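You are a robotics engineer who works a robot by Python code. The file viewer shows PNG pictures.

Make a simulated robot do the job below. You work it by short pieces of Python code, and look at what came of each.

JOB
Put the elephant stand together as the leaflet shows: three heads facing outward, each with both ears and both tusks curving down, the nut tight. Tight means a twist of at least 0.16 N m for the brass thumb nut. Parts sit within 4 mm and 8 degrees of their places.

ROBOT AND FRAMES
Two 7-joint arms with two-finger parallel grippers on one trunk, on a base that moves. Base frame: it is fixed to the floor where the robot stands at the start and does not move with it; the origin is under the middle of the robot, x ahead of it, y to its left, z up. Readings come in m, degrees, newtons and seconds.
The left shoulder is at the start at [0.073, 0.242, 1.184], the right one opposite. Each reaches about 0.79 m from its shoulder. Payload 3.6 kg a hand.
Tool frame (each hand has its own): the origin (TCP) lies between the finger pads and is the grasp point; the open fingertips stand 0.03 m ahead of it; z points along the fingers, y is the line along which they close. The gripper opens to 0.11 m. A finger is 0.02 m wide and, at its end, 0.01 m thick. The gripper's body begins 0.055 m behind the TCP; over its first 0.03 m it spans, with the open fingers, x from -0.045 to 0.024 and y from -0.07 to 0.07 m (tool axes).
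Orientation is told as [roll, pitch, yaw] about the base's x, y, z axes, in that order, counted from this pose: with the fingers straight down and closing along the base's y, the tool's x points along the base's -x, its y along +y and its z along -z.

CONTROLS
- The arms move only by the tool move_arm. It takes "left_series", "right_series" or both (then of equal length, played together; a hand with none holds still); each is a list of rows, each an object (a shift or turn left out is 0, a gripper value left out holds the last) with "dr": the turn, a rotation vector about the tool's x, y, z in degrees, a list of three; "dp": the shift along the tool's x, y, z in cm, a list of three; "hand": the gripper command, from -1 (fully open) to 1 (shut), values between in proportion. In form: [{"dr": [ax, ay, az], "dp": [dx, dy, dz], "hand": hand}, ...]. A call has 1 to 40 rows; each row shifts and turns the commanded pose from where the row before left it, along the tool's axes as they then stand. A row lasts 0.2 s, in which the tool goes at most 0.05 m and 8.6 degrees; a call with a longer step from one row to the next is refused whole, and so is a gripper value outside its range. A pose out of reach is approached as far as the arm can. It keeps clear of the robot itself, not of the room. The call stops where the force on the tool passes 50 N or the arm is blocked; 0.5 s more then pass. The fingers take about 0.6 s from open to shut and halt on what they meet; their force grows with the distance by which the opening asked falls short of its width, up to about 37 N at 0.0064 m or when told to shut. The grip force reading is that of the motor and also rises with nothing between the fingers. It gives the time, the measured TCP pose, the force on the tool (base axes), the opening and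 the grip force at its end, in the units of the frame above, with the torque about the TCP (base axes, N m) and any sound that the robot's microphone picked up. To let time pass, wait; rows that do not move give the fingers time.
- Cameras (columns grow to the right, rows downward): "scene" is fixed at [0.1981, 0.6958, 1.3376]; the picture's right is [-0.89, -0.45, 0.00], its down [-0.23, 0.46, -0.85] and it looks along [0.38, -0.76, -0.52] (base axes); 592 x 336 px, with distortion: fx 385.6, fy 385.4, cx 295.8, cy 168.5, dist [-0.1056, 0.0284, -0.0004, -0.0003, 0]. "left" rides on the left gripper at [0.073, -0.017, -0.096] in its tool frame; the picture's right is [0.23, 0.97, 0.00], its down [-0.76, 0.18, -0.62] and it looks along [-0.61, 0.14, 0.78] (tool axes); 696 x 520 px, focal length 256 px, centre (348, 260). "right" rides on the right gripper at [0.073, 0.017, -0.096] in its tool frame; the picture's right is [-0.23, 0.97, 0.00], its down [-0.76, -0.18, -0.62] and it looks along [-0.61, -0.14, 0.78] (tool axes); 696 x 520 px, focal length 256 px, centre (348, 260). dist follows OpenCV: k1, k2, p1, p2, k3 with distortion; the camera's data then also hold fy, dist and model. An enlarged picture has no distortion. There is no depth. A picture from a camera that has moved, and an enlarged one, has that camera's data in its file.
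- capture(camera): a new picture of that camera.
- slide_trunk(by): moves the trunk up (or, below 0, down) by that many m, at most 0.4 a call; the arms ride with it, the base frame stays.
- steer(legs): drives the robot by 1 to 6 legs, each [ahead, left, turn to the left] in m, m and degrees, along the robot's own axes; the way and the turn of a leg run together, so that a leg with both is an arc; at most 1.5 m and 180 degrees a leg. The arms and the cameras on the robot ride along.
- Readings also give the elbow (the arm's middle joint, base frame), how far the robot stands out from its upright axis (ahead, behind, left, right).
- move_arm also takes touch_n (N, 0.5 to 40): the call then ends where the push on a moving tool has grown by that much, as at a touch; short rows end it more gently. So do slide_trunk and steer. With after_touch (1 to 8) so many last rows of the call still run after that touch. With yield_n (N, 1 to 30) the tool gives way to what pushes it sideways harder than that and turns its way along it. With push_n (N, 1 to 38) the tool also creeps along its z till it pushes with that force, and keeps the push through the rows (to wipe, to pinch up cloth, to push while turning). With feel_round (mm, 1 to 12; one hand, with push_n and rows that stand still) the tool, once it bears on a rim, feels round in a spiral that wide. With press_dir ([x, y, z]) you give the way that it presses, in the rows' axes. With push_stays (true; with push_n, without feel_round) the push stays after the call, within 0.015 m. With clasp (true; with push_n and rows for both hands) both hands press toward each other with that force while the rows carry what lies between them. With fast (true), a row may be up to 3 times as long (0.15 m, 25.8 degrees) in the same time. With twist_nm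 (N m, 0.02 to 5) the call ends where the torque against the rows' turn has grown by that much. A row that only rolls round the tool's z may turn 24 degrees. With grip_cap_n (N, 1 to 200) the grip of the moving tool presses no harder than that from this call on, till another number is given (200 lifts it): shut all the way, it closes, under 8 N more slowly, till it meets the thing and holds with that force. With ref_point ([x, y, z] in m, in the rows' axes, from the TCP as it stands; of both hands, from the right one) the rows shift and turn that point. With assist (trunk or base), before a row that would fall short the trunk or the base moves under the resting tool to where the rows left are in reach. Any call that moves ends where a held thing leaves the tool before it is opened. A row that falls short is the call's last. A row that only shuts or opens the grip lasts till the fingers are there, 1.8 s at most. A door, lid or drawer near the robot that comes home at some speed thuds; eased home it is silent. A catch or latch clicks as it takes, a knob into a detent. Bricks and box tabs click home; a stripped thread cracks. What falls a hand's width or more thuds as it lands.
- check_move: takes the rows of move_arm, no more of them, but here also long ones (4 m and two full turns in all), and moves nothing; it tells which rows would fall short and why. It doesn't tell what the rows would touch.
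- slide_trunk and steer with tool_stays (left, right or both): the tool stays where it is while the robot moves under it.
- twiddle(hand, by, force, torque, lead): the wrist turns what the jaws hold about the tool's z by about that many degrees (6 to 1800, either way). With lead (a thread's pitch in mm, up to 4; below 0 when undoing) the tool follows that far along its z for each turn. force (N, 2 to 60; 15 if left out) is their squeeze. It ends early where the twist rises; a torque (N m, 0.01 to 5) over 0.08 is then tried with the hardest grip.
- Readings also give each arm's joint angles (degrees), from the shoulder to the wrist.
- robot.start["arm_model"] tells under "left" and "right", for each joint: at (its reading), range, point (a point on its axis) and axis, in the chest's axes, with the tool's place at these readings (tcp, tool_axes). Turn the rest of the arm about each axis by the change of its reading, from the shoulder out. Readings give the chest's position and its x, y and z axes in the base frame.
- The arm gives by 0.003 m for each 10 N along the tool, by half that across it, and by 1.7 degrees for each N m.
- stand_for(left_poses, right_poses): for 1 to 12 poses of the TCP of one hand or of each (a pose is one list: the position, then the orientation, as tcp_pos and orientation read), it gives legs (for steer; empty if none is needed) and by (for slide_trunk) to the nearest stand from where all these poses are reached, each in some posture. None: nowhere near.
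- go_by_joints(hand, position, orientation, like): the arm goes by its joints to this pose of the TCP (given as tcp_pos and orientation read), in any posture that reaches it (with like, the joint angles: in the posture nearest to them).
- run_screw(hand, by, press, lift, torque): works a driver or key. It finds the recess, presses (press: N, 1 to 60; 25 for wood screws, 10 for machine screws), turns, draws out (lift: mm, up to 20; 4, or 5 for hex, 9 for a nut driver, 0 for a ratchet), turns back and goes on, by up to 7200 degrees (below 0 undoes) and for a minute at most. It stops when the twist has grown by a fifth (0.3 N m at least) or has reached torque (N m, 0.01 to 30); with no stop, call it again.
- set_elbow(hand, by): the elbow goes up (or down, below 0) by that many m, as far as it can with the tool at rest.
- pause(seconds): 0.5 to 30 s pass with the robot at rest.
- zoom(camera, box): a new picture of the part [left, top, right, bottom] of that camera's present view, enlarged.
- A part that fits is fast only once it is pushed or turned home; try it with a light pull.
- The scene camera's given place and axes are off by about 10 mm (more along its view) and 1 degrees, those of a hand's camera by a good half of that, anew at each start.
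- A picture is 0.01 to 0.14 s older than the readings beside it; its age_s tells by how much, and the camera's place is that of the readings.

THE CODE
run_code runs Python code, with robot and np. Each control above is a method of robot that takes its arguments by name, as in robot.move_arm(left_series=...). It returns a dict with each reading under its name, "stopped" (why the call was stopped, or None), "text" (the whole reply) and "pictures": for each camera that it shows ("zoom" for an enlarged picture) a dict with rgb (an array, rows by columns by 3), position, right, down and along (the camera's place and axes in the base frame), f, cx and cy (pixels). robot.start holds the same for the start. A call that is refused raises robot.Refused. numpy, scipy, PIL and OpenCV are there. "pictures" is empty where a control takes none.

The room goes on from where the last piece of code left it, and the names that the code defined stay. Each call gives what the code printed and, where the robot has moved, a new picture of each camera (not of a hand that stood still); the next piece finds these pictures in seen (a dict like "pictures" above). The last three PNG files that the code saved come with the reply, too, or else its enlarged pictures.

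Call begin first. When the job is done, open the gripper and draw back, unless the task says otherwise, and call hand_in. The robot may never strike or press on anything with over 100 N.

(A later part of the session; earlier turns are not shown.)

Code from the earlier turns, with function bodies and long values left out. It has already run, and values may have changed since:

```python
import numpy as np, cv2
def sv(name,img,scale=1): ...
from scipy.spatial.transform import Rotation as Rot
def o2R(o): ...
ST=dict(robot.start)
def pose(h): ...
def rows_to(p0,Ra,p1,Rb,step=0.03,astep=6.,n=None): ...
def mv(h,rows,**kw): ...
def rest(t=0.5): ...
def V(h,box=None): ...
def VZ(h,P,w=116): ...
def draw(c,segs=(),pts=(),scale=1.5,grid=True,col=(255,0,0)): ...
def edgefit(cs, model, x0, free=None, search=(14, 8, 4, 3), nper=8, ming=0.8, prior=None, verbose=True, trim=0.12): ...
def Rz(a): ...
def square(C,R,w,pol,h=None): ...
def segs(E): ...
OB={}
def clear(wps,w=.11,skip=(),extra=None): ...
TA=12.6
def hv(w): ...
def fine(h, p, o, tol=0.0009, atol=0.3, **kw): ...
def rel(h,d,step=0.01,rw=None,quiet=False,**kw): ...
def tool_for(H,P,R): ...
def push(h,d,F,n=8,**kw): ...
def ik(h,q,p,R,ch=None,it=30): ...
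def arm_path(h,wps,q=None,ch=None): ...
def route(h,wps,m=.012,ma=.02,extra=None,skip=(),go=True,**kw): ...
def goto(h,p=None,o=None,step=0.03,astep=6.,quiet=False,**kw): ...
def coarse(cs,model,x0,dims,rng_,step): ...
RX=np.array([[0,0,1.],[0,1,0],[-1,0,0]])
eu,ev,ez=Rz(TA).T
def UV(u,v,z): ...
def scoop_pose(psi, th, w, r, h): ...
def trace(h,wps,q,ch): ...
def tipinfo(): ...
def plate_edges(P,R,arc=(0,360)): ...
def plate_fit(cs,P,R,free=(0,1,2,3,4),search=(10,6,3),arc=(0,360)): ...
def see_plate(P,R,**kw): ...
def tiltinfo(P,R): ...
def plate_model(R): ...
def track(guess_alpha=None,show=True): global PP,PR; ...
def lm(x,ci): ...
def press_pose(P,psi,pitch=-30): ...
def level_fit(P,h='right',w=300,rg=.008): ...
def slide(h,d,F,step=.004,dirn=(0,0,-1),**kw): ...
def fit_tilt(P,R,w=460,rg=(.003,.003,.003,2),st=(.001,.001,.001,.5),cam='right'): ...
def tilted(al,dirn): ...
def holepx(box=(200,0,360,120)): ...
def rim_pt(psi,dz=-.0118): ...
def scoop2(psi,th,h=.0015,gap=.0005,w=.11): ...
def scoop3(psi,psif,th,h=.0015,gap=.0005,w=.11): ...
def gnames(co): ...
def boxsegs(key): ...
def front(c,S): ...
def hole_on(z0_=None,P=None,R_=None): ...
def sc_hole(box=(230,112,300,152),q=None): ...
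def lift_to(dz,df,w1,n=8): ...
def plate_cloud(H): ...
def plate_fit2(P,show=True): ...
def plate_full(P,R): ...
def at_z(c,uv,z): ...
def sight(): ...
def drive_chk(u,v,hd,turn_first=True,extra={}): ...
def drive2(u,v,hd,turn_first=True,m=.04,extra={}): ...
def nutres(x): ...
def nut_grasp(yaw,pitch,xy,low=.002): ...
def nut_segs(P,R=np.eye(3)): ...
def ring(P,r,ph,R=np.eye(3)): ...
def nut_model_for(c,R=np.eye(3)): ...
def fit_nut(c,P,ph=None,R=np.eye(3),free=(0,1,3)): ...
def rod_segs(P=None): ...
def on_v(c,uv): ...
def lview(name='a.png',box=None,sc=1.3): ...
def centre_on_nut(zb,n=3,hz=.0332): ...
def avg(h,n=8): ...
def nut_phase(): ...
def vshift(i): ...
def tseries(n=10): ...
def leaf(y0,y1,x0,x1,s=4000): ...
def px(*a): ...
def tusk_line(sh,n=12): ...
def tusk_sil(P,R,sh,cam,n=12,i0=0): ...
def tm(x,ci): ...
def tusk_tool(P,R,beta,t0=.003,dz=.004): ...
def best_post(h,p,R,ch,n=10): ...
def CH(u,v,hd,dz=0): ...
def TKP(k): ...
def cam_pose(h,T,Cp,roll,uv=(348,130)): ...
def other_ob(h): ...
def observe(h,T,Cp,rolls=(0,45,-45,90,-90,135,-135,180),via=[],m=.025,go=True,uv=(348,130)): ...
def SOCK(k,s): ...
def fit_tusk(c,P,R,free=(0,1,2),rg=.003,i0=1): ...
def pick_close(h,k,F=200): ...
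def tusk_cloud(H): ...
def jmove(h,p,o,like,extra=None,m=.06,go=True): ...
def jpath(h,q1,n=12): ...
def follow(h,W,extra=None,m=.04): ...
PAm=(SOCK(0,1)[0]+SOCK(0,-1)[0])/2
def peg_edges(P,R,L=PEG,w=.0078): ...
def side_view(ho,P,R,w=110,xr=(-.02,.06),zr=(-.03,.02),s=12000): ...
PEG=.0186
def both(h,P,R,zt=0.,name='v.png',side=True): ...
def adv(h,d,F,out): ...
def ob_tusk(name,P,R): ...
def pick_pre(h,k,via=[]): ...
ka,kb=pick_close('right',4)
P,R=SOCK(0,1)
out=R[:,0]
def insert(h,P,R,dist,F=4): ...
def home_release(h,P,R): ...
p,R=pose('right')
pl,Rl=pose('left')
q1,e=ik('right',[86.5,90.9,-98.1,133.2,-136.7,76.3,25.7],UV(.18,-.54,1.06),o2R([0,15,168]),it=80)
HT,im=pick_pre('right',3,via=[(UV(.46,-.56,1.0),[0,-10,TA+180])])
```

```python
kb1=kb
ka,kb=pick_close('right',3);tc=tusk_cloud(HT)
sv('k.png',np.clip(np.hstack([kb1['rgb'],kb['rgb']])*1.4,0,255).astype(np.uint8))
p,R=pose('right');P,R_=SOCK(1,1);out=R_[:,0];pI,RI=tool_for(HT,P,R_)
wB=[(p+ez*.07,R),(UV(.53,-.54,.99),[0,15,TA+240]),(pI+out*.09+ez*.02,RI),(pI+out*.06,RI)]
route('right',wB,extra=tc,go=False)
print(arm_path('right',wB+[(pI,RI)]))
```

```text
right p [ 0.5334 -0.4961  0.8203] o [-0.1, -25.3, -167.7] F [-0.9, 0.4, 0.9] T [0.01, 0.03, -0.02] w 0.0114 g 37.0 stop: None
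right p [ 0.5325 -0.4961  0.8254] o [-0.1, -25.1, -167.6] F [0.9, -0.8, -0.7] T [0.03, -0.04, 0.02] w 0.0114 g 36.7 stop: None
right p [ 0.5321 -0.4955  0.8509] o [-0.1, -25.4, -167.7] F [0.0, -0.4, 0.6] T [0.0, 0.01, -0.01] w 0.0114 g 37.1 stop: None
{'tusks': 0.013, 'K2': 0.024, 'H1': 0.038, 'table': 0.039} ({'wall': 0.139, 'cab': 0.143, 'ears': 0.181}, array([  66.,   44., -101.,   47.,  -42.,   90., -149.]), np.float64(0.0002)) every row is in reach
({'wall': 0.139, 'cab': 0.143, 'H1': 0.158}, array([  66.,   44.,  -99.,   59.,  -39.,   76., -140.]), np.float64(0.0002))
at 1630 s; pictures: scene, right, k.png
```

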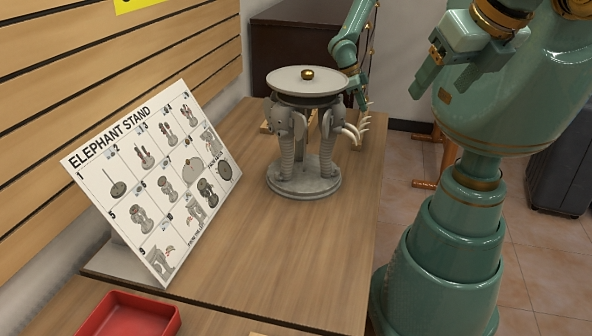

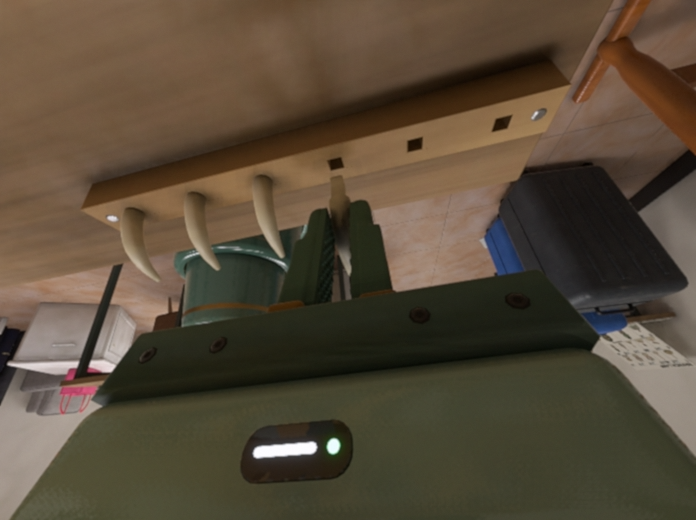

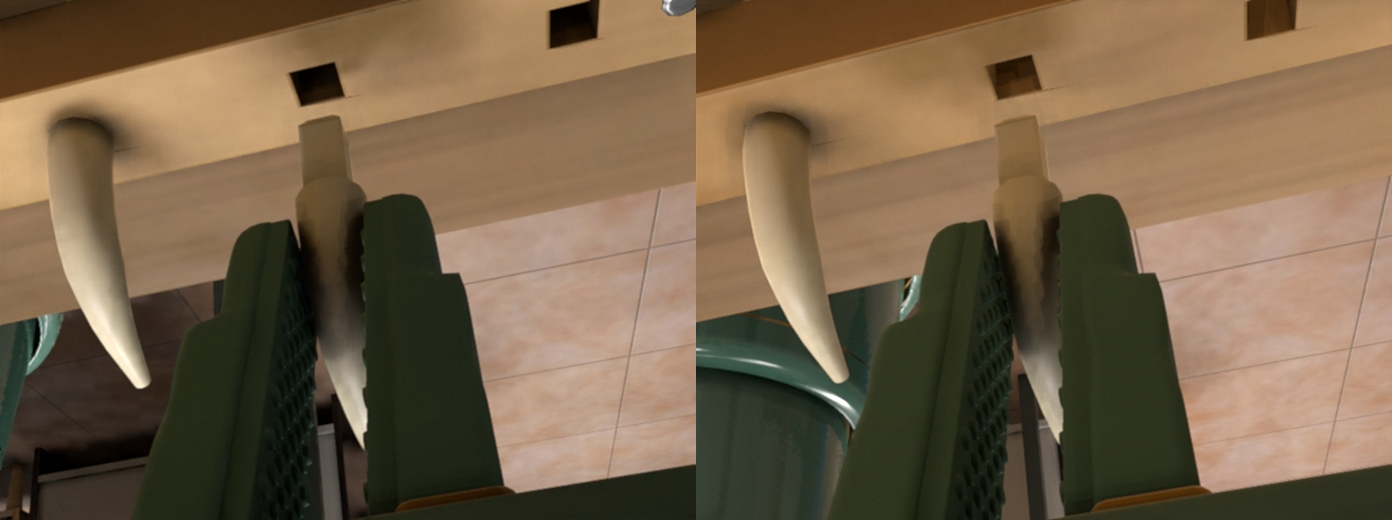

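```python
R=R_;pI=pI+ez*.002
route('right',wB[:3]+[(pI+out*.05,RI)],extra=tc,m=.01)
c=VZ('right',P,120);sv('o.png',draw(c,segs(square(P+ez*.001,R@RX,.0086,1)),scale=1.2))
other_ob('left');res=[]
for d in (.24,.3):
  for el in (15,28):
    for uv in ((348,130),(348,50),(150,150),(560,150)):
      for rl in (0,-45,45,-90,90,-135,135,180):
        Cp=P+out*.025+d*(-R[:,1]*np.cos(np.radians(el))+ez*np.sin(np.radians(el)))
        p_,R2=cam_pose('left',P+out*.01,Cp,rl,uv);cl=clear([(p_,R2)],.075)
        wr=Rz(-TA)@(p_-R2[:,2]*.2)
        if min(cl.values())>.03 and np.hypot(wr[0]-.07,wr[1]+.3)>.27: res.append((d,el,uv,rl,min(cl.values()),p_,R2,wr))
OB.pop('other');print(len(res))
for a in res[:40]: print(a[:5],a[7].round(2),best_post('left',a[5],a[6],None,5))
```

```text
right at [ 0.6869 -0.243   0.943 ] [-0.3, 64.8, -54.1] q [64.4, 44.1, -98.3, 48.7, -42.7, 87.9, -147.4] arm wall 0.155 hand {'tusks': 0.013, 'K2': 0.024, 'H1': 0.028, 'table': 0.039}
36
(0.24, 15, (348, 50), 0, 0.04) [ 0.28 -0.5   0.96] None
(0.24, 15, (348, 50), -45, 0.035) [ 0.31 -0.53  0.99] None
(0.24, 15, (560, 150), -45, 0.046) [ 0.38 -0.55  1.01] None
(0.24, 28, (348, 50), 0, 0.037) [ 0.29 -0.49  1.03] None
(0.24, 28, (560, 150), -45, 0.044) [ 0.4  -0.54  1.08] None
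(0.3, 15, (348, 130), 0, 0.061) [ 0.24 -0.52  0.95] None
(0.3, 15, (348, 130), -45, 0.073) [ 0.28 -0.56  0.99] None
(0.3, 15, (348, 130), -90, 0.064) [ 0.3  -0.56  1.06] None
(0.3, 15, (348, 130), -135, 0.057) [ 0.29 -0.52  1.11] None
(0.3, 15, (348, 50), -45, 0.074) [ 0.25 -0.55  1.  ] None
(0.3, 15, (348, 50), -90, 0.078) [ 0.27 -0.55  1.06] None
(0.3, 15, (348, 50), -135, 0.076) [ 0.27 -0.52  1.1 ] None
(0.3, 15, (150, 150), -45, 0.079) [ 0.26 -0.53  0.93] None
(0.3, 15, (150, 150), -90, 0.07) [ 0.3  -0.57  0.99] None
(0.3, 15, (150, 150), -135, 0.061) [ 0.32 -0.56  1.07] None
(0.3, 15, (150, 150), 180, 0.045) [ 0.31 -0.5   1.12] None
(0.3, 15, (560, 150), 0, 0.052) [ 0.29 -0.56  0.95] None
(0.3, 15, (560, 150), -45, 0.052) [ 0.32 -0.57  1.03] None
(0.3, 15, (560, 150), -90, 0.062) [ 0.32 -0.53  1.11] None
(0.3, 15, (560, 150), -135, 0.068) [ 0.3  -0.46  1.13] None
(0.3, 28, (348, 130), 0, 0.065) [ 0.25 -0.51  1.04] None
(0.3, 28, (348, 130), -45, 0.061) [ 0.3  -0.55  1.07] None
(0.3, 28, (348, 130), -90, 0.04) [ 0.33 -0.55  1.14] None
(0.3, 28, (348, 130), -135, 0.044) [ 0.33 -0.5   1.19] None
(0.3, 28, (348, 50), 0, 0.086) [ 0.24 -0.51  1.06] None
(0.3, 28, (348, 50), -45, 0.079) [ 0.28 -0.54  1.09] None
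(0.3, 28, (348, 50), -90, 0.051) [ 0.3  -0.54  1.14] None
(0.3, 28, (348, 50), -135, 0.058) [ 0.31 -0.5   1.18] None
(0.3, 28, (150, 150), -45, 0.064) [ 0.27 -0.52  1.02] None
(0.3, 28, (150, 150), -90, 0.048) [ 0.32 -0.56  1.07] None
(0.3, 28, (150, 150), -135, 0.045) [ 0.36 -0.55  1.14] None
(0.3, 28, (150, 150), 135, 0.035) [ 0.32 -0.41  1.19] None
(0.3, 28, (560, 150), 0, 0.065) [ 0.3  -0.55  1.04] None
(0.3, 28, (560, 150), -45, 0.088) [ 0.35 -0.56  1.11] None
(0.3, 28, (560, 150), -90, 0.076) [ 0.37 -0.51  1.17] None
(0.3, 28, (560, 150), -135, 0.048) [ 0.34 -0.44  1.2 ] None
at 1636 s; pictures: scene, right, o.png
```

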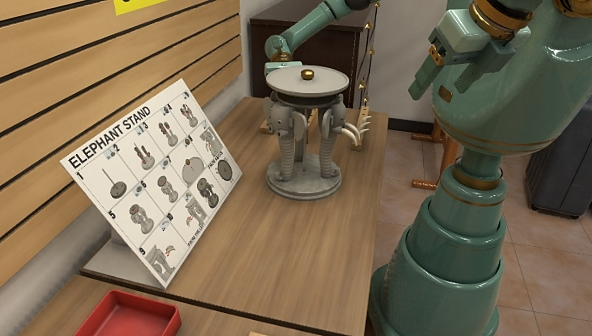

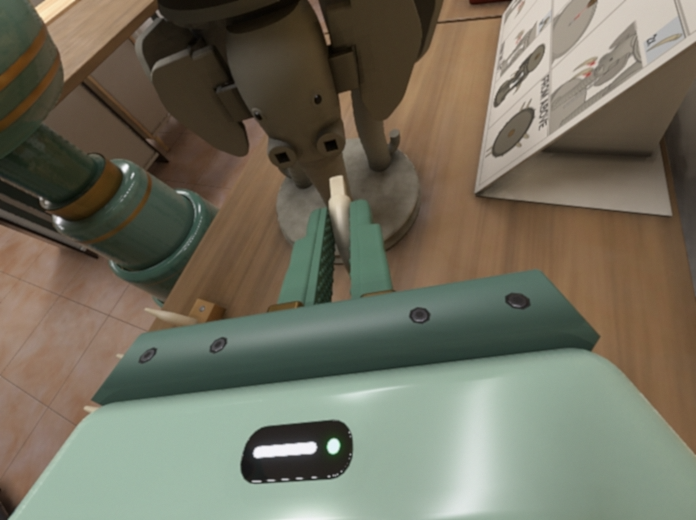

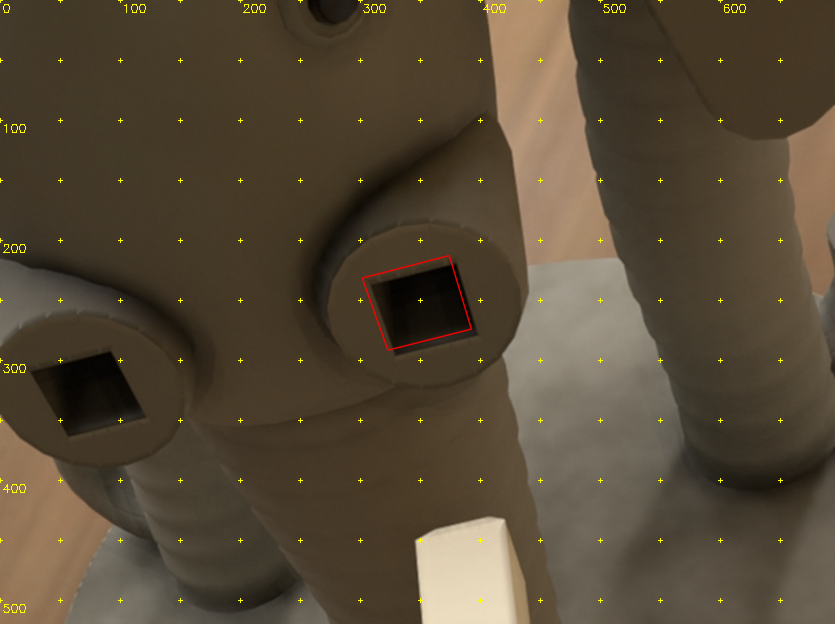

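```python
def fit_socks(h,k,ss=(1,-1)):
    Pm=(SOCK(k,1)[0]+SOCK(k,-1)[0])/2+ez*.001;Rm=SOCK(k,1)[1];c=VZ(h,Pm,130)
    def m(x,ci):
        Rr=Rm@Rz(x[3]);return sum([square(Pm+Rm@x[:3]+Rr@[0,s*.0176,0],Rr@RX,x[4],1) for s in ss],[])
    x,s=coarse([c],m,[0,0,0,0,.0086],(1,2),(.003,.003),(.0005,.0005));x=edgefit([c],m,x,free=[0,1,2,3,4],search=(5,3,3),nper=10)
    print('socks offset',(x[:3]*1000).round(2),'yaw',x[3].round(1),'w',x[4].round(5));return x,draw(c,segs(m(x,0)),scale=1.2,grid=False)
x,im=fit_socks('right',1);sv('o.png',im)
goto('right',pI+out*(PEG+.012),RI,step=.006,touch_n=3,quiet=True)
x,im=fit_socks('right',1)
fine('right',pI+out*(PEG+.004),RI,tol=.001)
c=both('right',P,R,.001,side=False)
```

```text
edgefit n 80 med 0.01 p90 0.02
socks offset [-0.84  0.38 -1.54] yaw -0.3 w 0.00856
edgefit n 80 med 0.01 p90 0.03
socks offset [-1.88 -0.88 -2.05] yaw -0.2 w 0.00856
fine err mm [ 0.6922 -0.4208 -0.4652] deg [ 0.3   0.13 -0.01]
at 1641 s; pictures: scene, right, o.png, v.png
```

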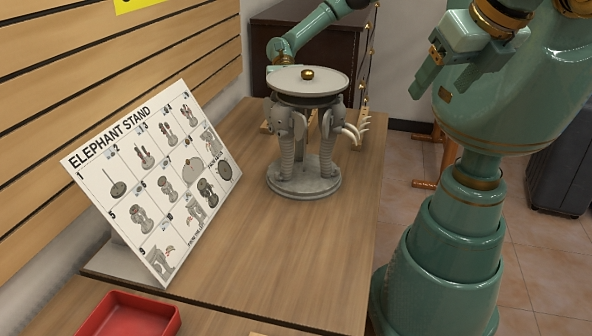

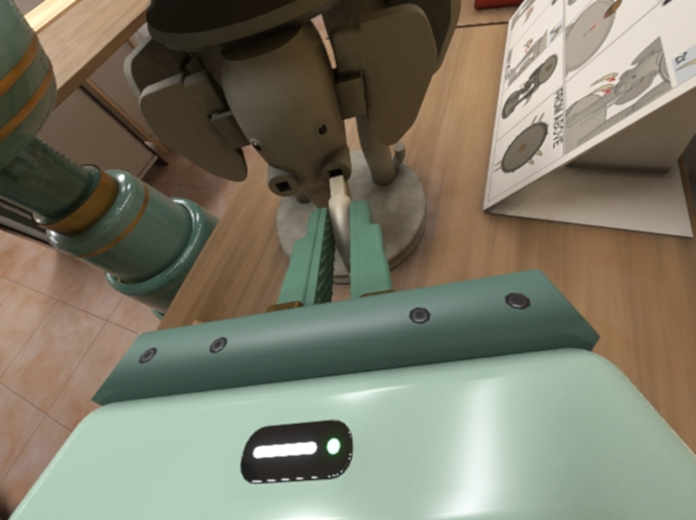

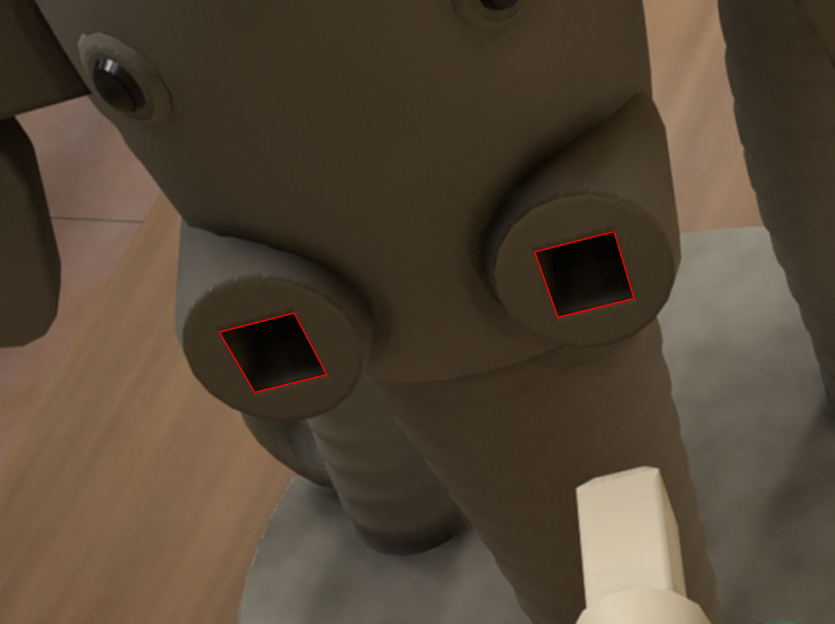

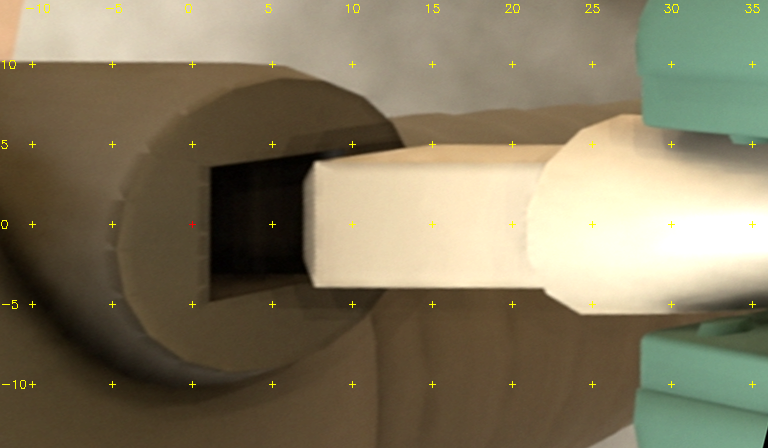

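```python
rel('right',-R[:,1]*.0006-ez*.0004-out*.002,step=.001,quiet=True)
c=both('right',P,R,.001,side=False,name='v0.png')
r=adv('right',.007,3,out)
c=both('right',P,R,.001,side=False)
```

```text
moved [-1.9  0.8 -0.1] F(out,lat,up) [ 0.5 -0.3  1.2] T [0.05 0.1  0.03] STOP []
at 1645 s; pictures: scene, v0.png, v.png
```

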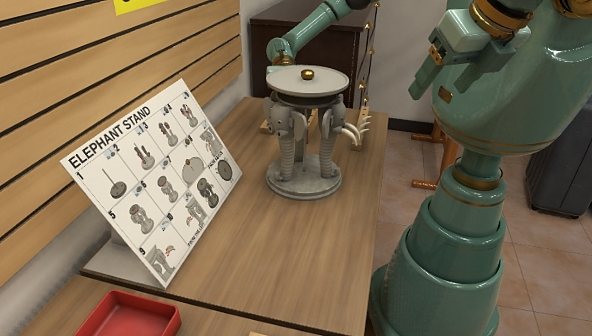

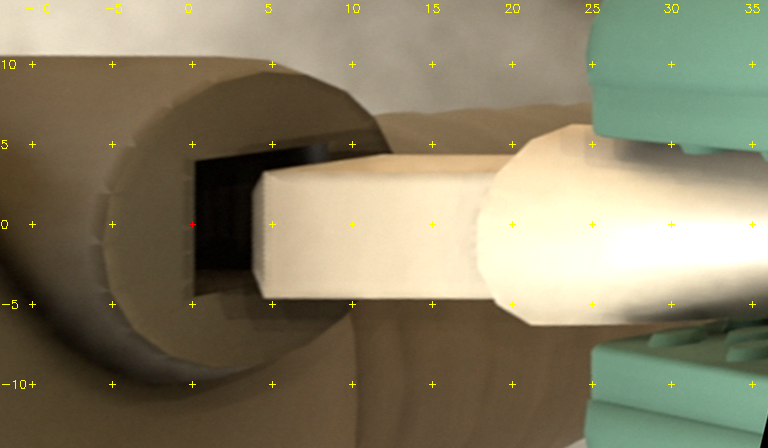

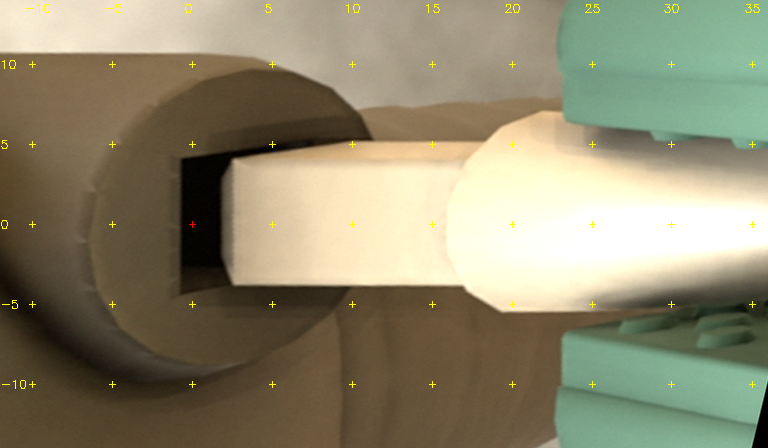

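```python
rel('right',-R[:,1]*.0002+ez*.0011,step=.001,quiet=True)
c=both('right',P,R,.001,side=False,name='v0.png')
insert('right',P,R,PEG-.0007)
c=both('right',P,R,.001,side=False)
```

```text
moved [-8.3  0.4  0.4] F(out,lat,up) [ 0.4 -0.6  1.2] T [-0.01  0.06  0.03]  []
moved [-8.6 -0.3 -0.4] F(out,lat,up) [3.4 0.8 2.2] T [ 0.01  0.06 -0.03]  []
moved [ 0.   0.2 -0.1] F(out,lat,up) [ 0.6 -0.7  1. ] T [-0.01  0.04  0.04] STOP []
moved [-0.1  0.2 -0.3] F(out,lat,up) [ 0.7 -0.1  1. ] T [0.   0.02 0.01] STOP []
moved [-0.1  0.3  0.3] F(out,lat,up) [1.2 0.5 0.4] T [-0.01 -0.03 -0.01] STOP []
left to go mm 0.8
at 1660 s; pictures: scene, right, v0.png, v.png
```

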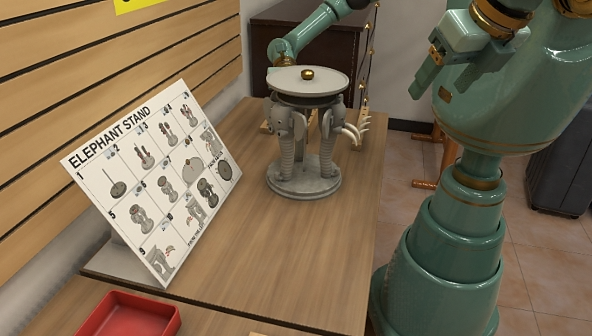

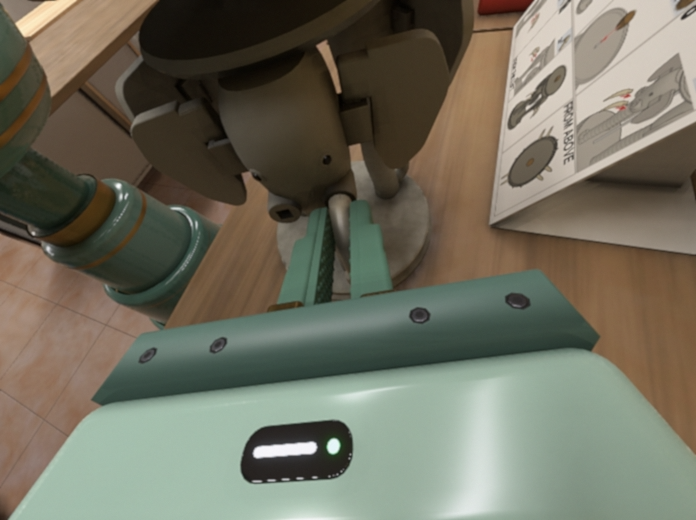

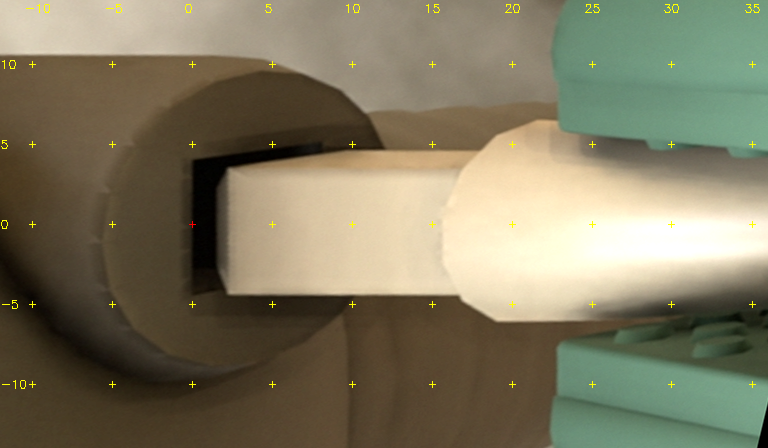

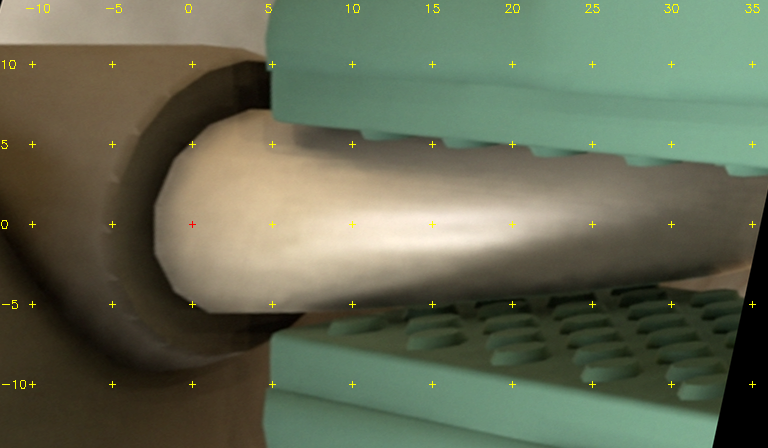

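```python
SEAT_B=V('right')['tcp'][0]-pI;print('seat offset',(SEAT_B@np.stack([out,np.cross(ez,out),ez],1)*1000).round(1));HT_B=HT
home_release('right',P,R);ob_tusk('U11',P,R)
sv('o.png',VZ('right',P+out*.01,140)['rgb'])
p,Rr_=pose('right')
route('right',[(p+out*.03+ez*.02,Rr_),(UV(.53,-.54,.99),[0,15,TA+240])])
HT,im=pick_pre('right',2,via=[(UV(.46,-.55,.96),[0,-15,TA+180])]);sv('k.png',im)
```

```text
seat offset [ 1.2 -0.5  1.2]
push moved [-0.8 -0.7  0.2] ['stops so far: 1, the hardest at 73 N']
right p [ 0.6544 -0.2043  0.9437] o [-0.3, 65.0, -54.0] F [4.0, -2.3, 0.2] T [-0.03, -0.02, -0.04] w 0.0114 g 37.0 stop: None
F [3.7 0.8 1. ]
w 0.018
right p [ 0.6871 -0.2503  0.9415] o [-0.5, 64.7, -54.2] F [-0.4, -0.2, 0.1] T [0.01, -0.01, 0.0] w 0.018 g 0.0 stop: None
right at [ 0.634  -0.4118  0.9889] [-0.2, 15.0, -107.4] q [89.0, 87.3, -113.4, 121.0, -120.8, 60.3, -18.8] arm cab 0.192 hand {'U11': 0.019, 'H1': 0.056, 'T1': 0.072, 'S1': 0.083}
right p [ 0.6344 -0.4117  0.9897] o [-0.2, 15.0, -107.4] F [1.0, 0.4, 0.4] T [0.01, 0.02, 0.02] w 0.0302 g 0.0 stop: None
right at [ 0.5221 -0.4472  0.8853] [0.0, -25.0, -167.2] q [78.0, 70.6, -123.3, 110.4, -108.5, 70.2, 36.5] arm cab 0.166 hand {'K2': 0.027, 'K1': 0.031, 'tusks': 0.068, 'K0': 0.073}
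right at [ 0.5209 -0.4449  0.8404] [0.0, -25.0, -167.2] q [70.8, 64.8, -122.3, 102.5, -106.0, 63.4, 36.8] arm ears 0.149 hand {'K1': 0.013, 'tusks': 0.023, 'table': 0.049, 'ears': 0.051}
fine err mm [-1.1211 -0.0841 -1.4465] deg [0.15 0.11 0.2 ]
tusk offset [ 0.   1.3 -0.5]
d [ 0.3 -0.8 -6.7]
tusk in tool [ 8.3  0.1 35. ] nominal [ 6.9  0.  35.3] [-0.9, 0.8, 0.5]
at 1684 s; pictures: scene, right, o.png, k.png
```

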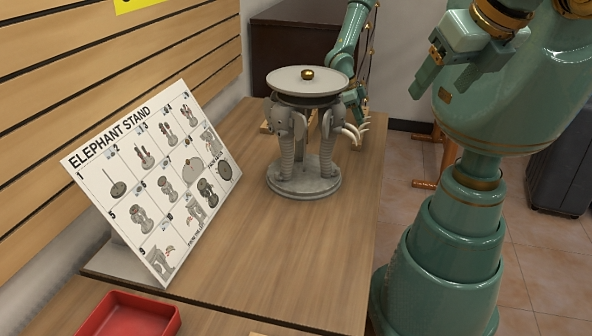

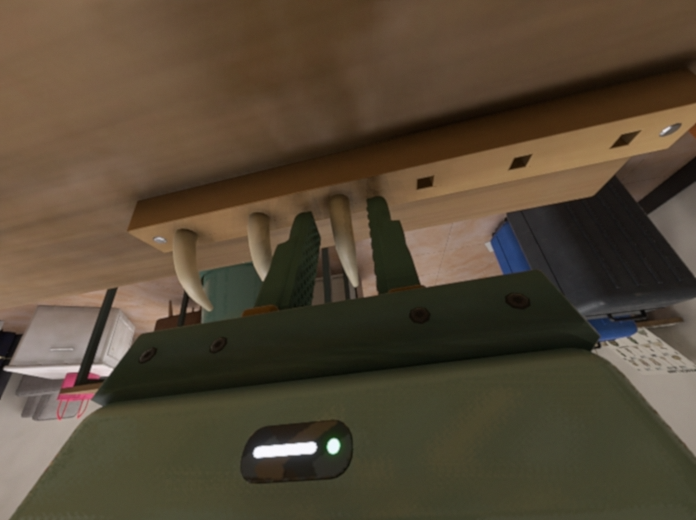

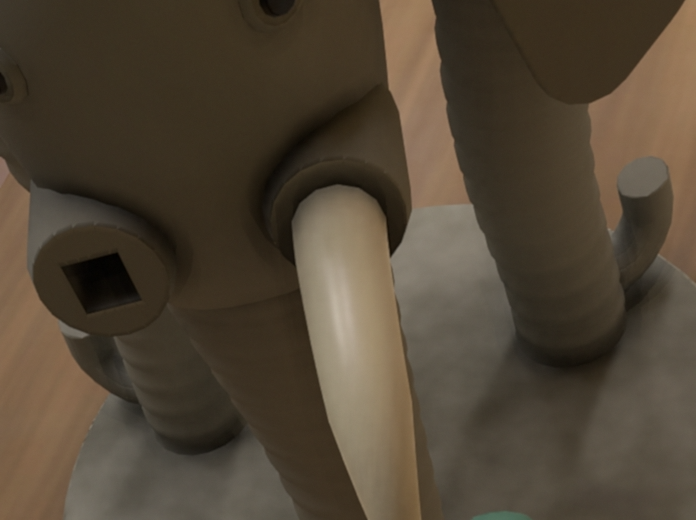

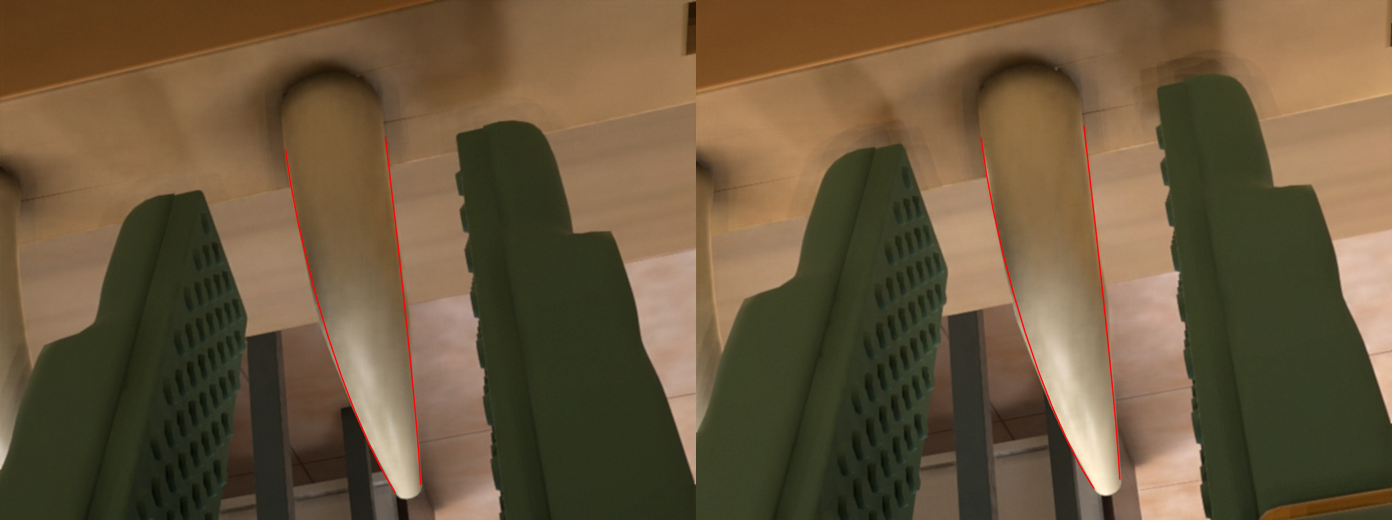

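```python
kb2=kb
ka,kb=pick_close('right',2);tc=tusk_cloud(HT)
sv('k.png',np.clip(np.hstack([kb2['rgb'],kb['rgb']])*1.4,0,255).astype(np.uint8))
p,Rp=pose('right');P,R=SOCK(1,-1);out=R[:,0];pI,RI=tool_for(HT,P,R);pI=pI+ez*.003+out*.001-R[:,1]*.0004
wB=[(p+ez*.07,Rp),(UV(.53,-.54,.99),[0,15,TA+240]),(pI+out*.10+ez*.02,RI),(pI+out*.07,RI)]
route('right',wB,extra=tc,m=.01)
x,im=fit_socks('right',1,(-1,)) if False else (0,0)
goto('right',pI+out*(PEG+.012),RI,step=.006,touch_n=3,quiet=True)
fine('right',pI+out*(PEG+.003),RI,tol=.001)
c=both('right',P,R,.001,side=False)
```

```text
right p [ 0.522  -0.4487  0.8187] o [0.1, -25.2, -167.5] F [0.1, -0.2, 0.7] T [-0.01, 0.02, 0.03] w 0.0116 g 34.9 stop: None
right p [ 0.5213 -0.4482  0.8245] o [0.0, -25.0, -167.5] F [0.1, 0.9, -1.0] T [0.02, 0.01, 0.01] w 0.0116 g 35.2 stop: None
right p [ 0.5228 -0.4479  0.8499] o [0.0, -25.0, -167.6] F [0.5, 0.6, -0.6] T [0.0, -0.01, 0.01] w 0.0116 g 34.7 stop: None
right at [ 0.6701 -0.2833  0.9423] [0.8, 64.5, -52.9] q [67.1, 52.1, -106.0, 59.2, -36.5, 83.4, -150.1] arm ears 0.171 hand {'tusks': 0.012, 'K1': 0.025, 'U11': 0.027, 'table': 0.038}
fine err mm [-0.8787  0.1095 -0.3565] deg [-0.09 -0.18  0.18]
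at 1703 s; pictures: scene, right, k.png, v.png
```

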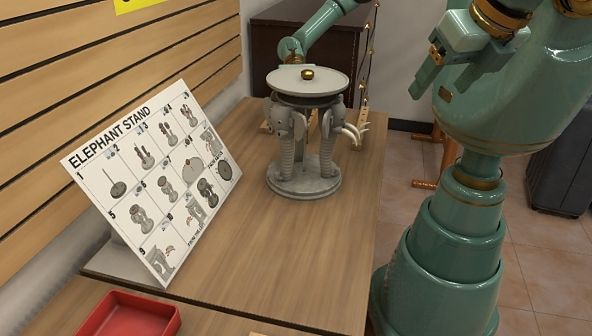

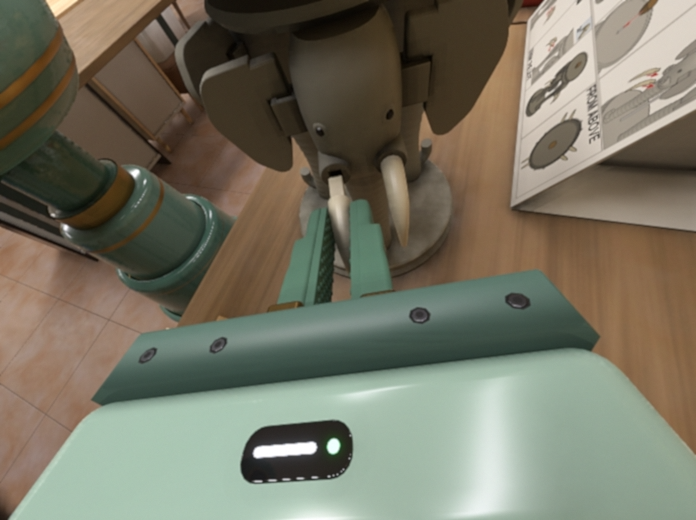

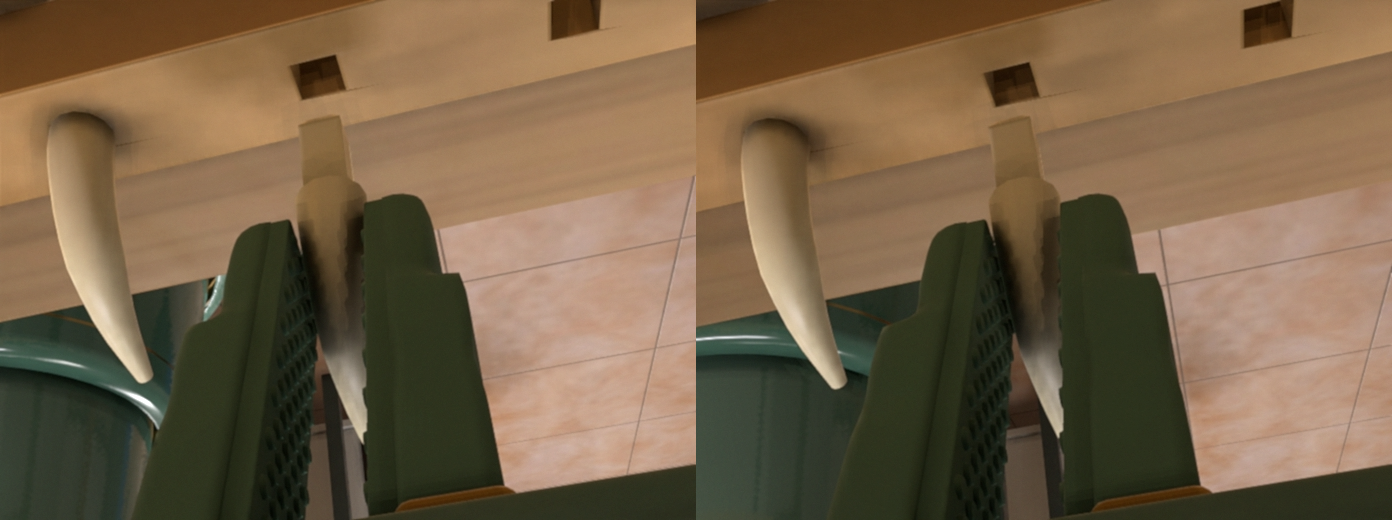

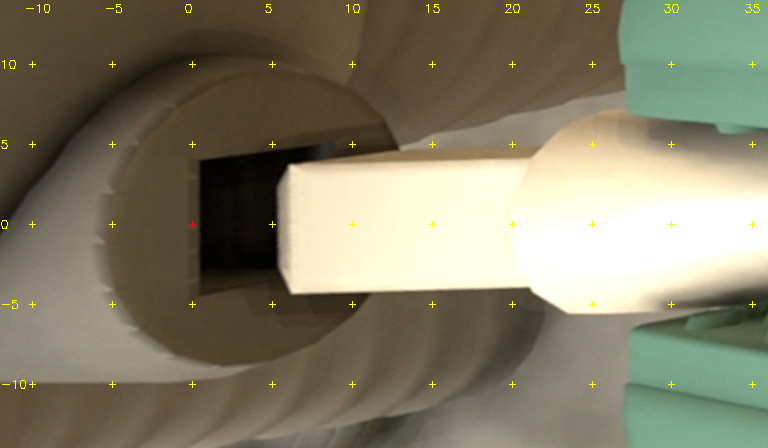

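```python
def swing(h,P,deg,axis=ez,d=np.zeros(3)):
    p,Rp=pose(h);Q=Rot.from_rotvec(np.radians(deg)*np.array(axis)).as_matrix();mv(h,rows_to(p,Rp,P+Q@(p-P)+d,Q@Rp,.002,1))
swing('right',P+out*.003,-1.4,d=-out*.001)
c=both('right',P,R,.001,side=False,name='v0.png')
r=adv('right',.007,3,out)
c=both('right',P,R,.001,side=False)
```

```text
moved [-6.5 -0.4 -0.4] F(out,lat,up) [ 2.1 -0.5 -1.1] T [-0.01 -0.07  0.04]  []
at 1707 s; pictures: scene, right, v0.png, v.png
```

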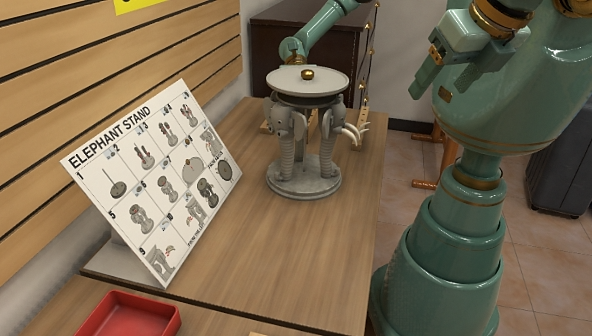

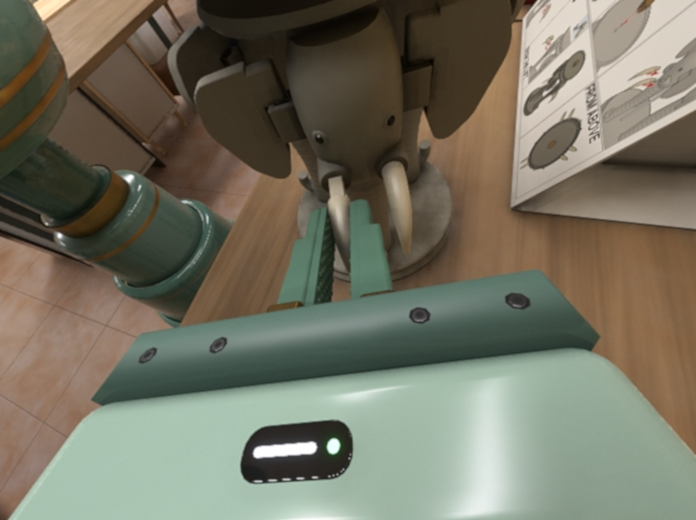

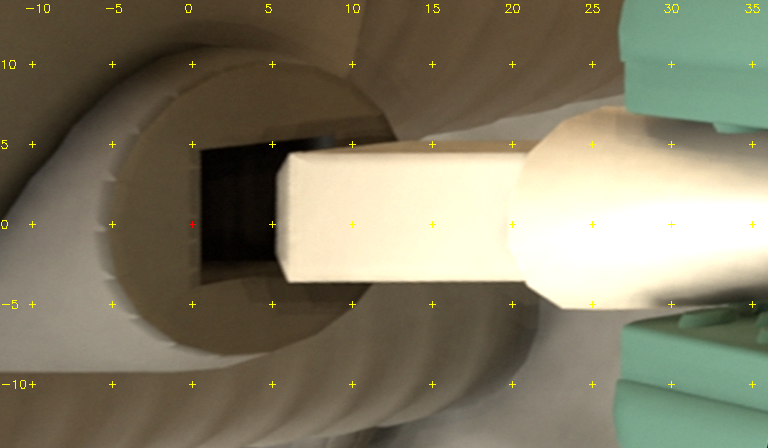

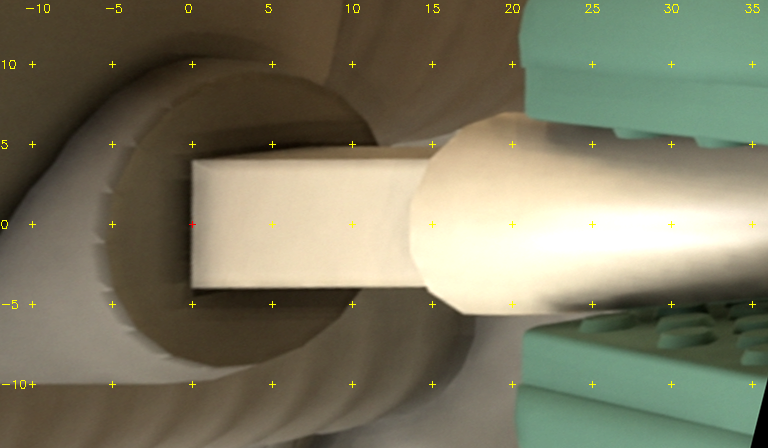

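```python
rel('right',-ez*.0005+out*.0004,step=.001,quiet=True)
insert('right',P,R,PEG-.002)
c=both('right',P,R,.001,side=False)
```

```text
moved [-8.1  1.   0.4] F(out,lat,up) [ 0.8 -1.4 -2.4] T [-0.01 -0.13  0.08]  []
moved [-7.1 -0.2 -0.5] F(out,lat,up) [ 0.6 -0.8  1.8] T [-0.    0.05  0.05] STOP []
moved [-0.3 -0.5 -0.6] F(out,lat,up) [0.5 0.3 1.4] T [-0.    0.08 -0.05] STOP []
moved [-0.2 -1.3  1.1] F(out,lat,up) [ 0.4  0.2 -0. ] T [ 0.03 -0.01 -0.03] STOP []
moved [0.  0.5 0. ] F(out,lat,up) [ 0.8 -0.6  0.2] T [0.01 0.02 0.02] STOP []
moved [0.1 0.5 0.5] F(out,lat,up) [ 0.8 -1.1 -1.2] T [-0.02 -0.04  0.04] STOP []
moved [-0.   0.3 -0.2] F(out,lat,up) [ 0.5 -0.2  0.4] T [-0.03 -0.01  0.07] STOP []
left to go mm 1.4
at 1725 s; pictures: scene, right, v.png
```

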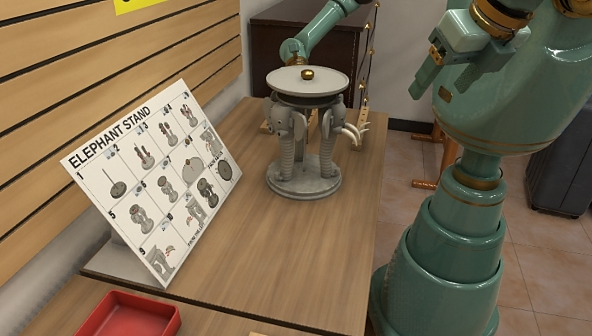

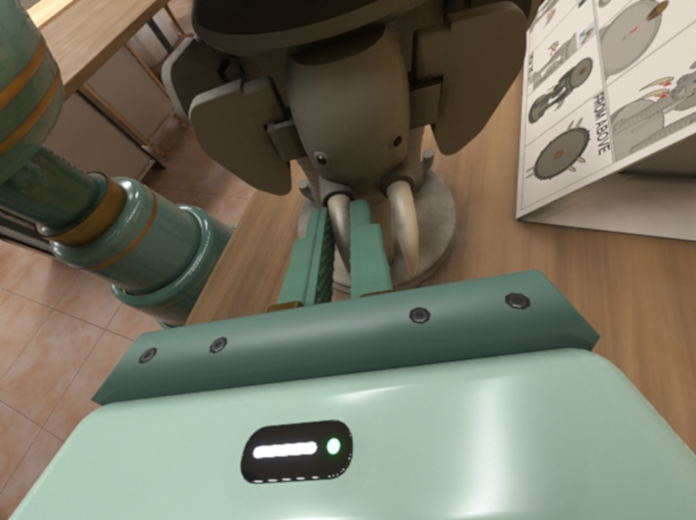

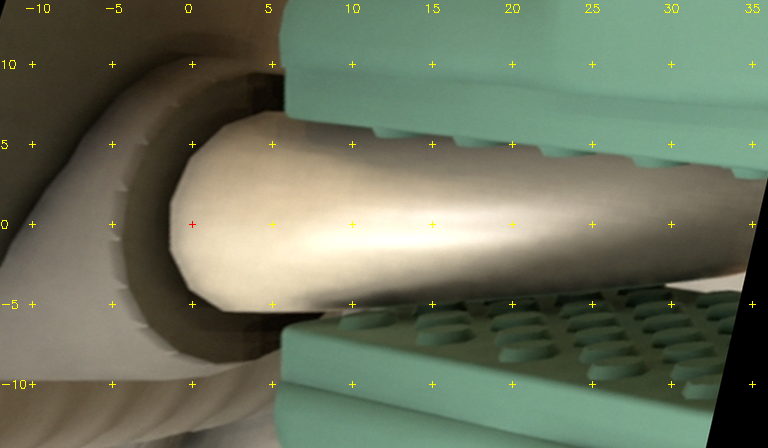

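```python
home_release('right',P,R);ob_tusk('U1-1',P,R)
PBm=(SOCK(1,1)[0]+SOCK(1,-1)[0])/2
sv('o.png',VZ('right',PBm+out*.01,140)['rgb'])
p,Rr_=pose('right')
route('right',[(p+out*.03+ez*.02,Rr_),(UV(.53,-.54,.99),[0,15,TA+240])])
Cp=PBm+out*.03-R[:,1]*.17+ez*.06
try:
    b=observe('right',PBm+out*.01,Cp,uv=(348,60),via=[(UV(.45,-.55,1.0),[0,30,TA+200])],m=.02)
    zs,im=side_view('right',PBm,R,w=130,xr=(-.025,.06),zr=(-.05,.03),s=10000);sv('s.png',im)
except Exception as e: print(e)
```

```text
push moved [-0.4 -0.1  0.1] ['stops so far: 1, the hardest at 73 N']
right p [ 0.6253 -0.2251  0.9423] o [0.9, 64.7, -54.5] F [2.5, -3.8, 0.5] T [0.02, -0.04, 0.02] w 0.0116 g 34.7 stop: None
F [ 3.4 -0.   0.4]
w 0.0182
right p [ 0.6585 -0.269   0.9429] o [0.8, 64.5, -54.3] F [0.5, -0.4, 0.0] T [-0.03, -0.01, 0.02] w 0.0182 g 0.1 stop: None
right at [ 0.6352 -0.4093  0.9903] [0.0, 15.4, -107.6] q [91.6, 87.0, -116.0, 120.9, -120.7, 59.8, -18.0] arm cab 0.193 hand {'U1-1': 0.017, 'U11': 0.02, 'H1': 0.054, 'T1': 0.07}
[]
no viewpoint
at 1736 s; pictures: scene, right, o.png
```

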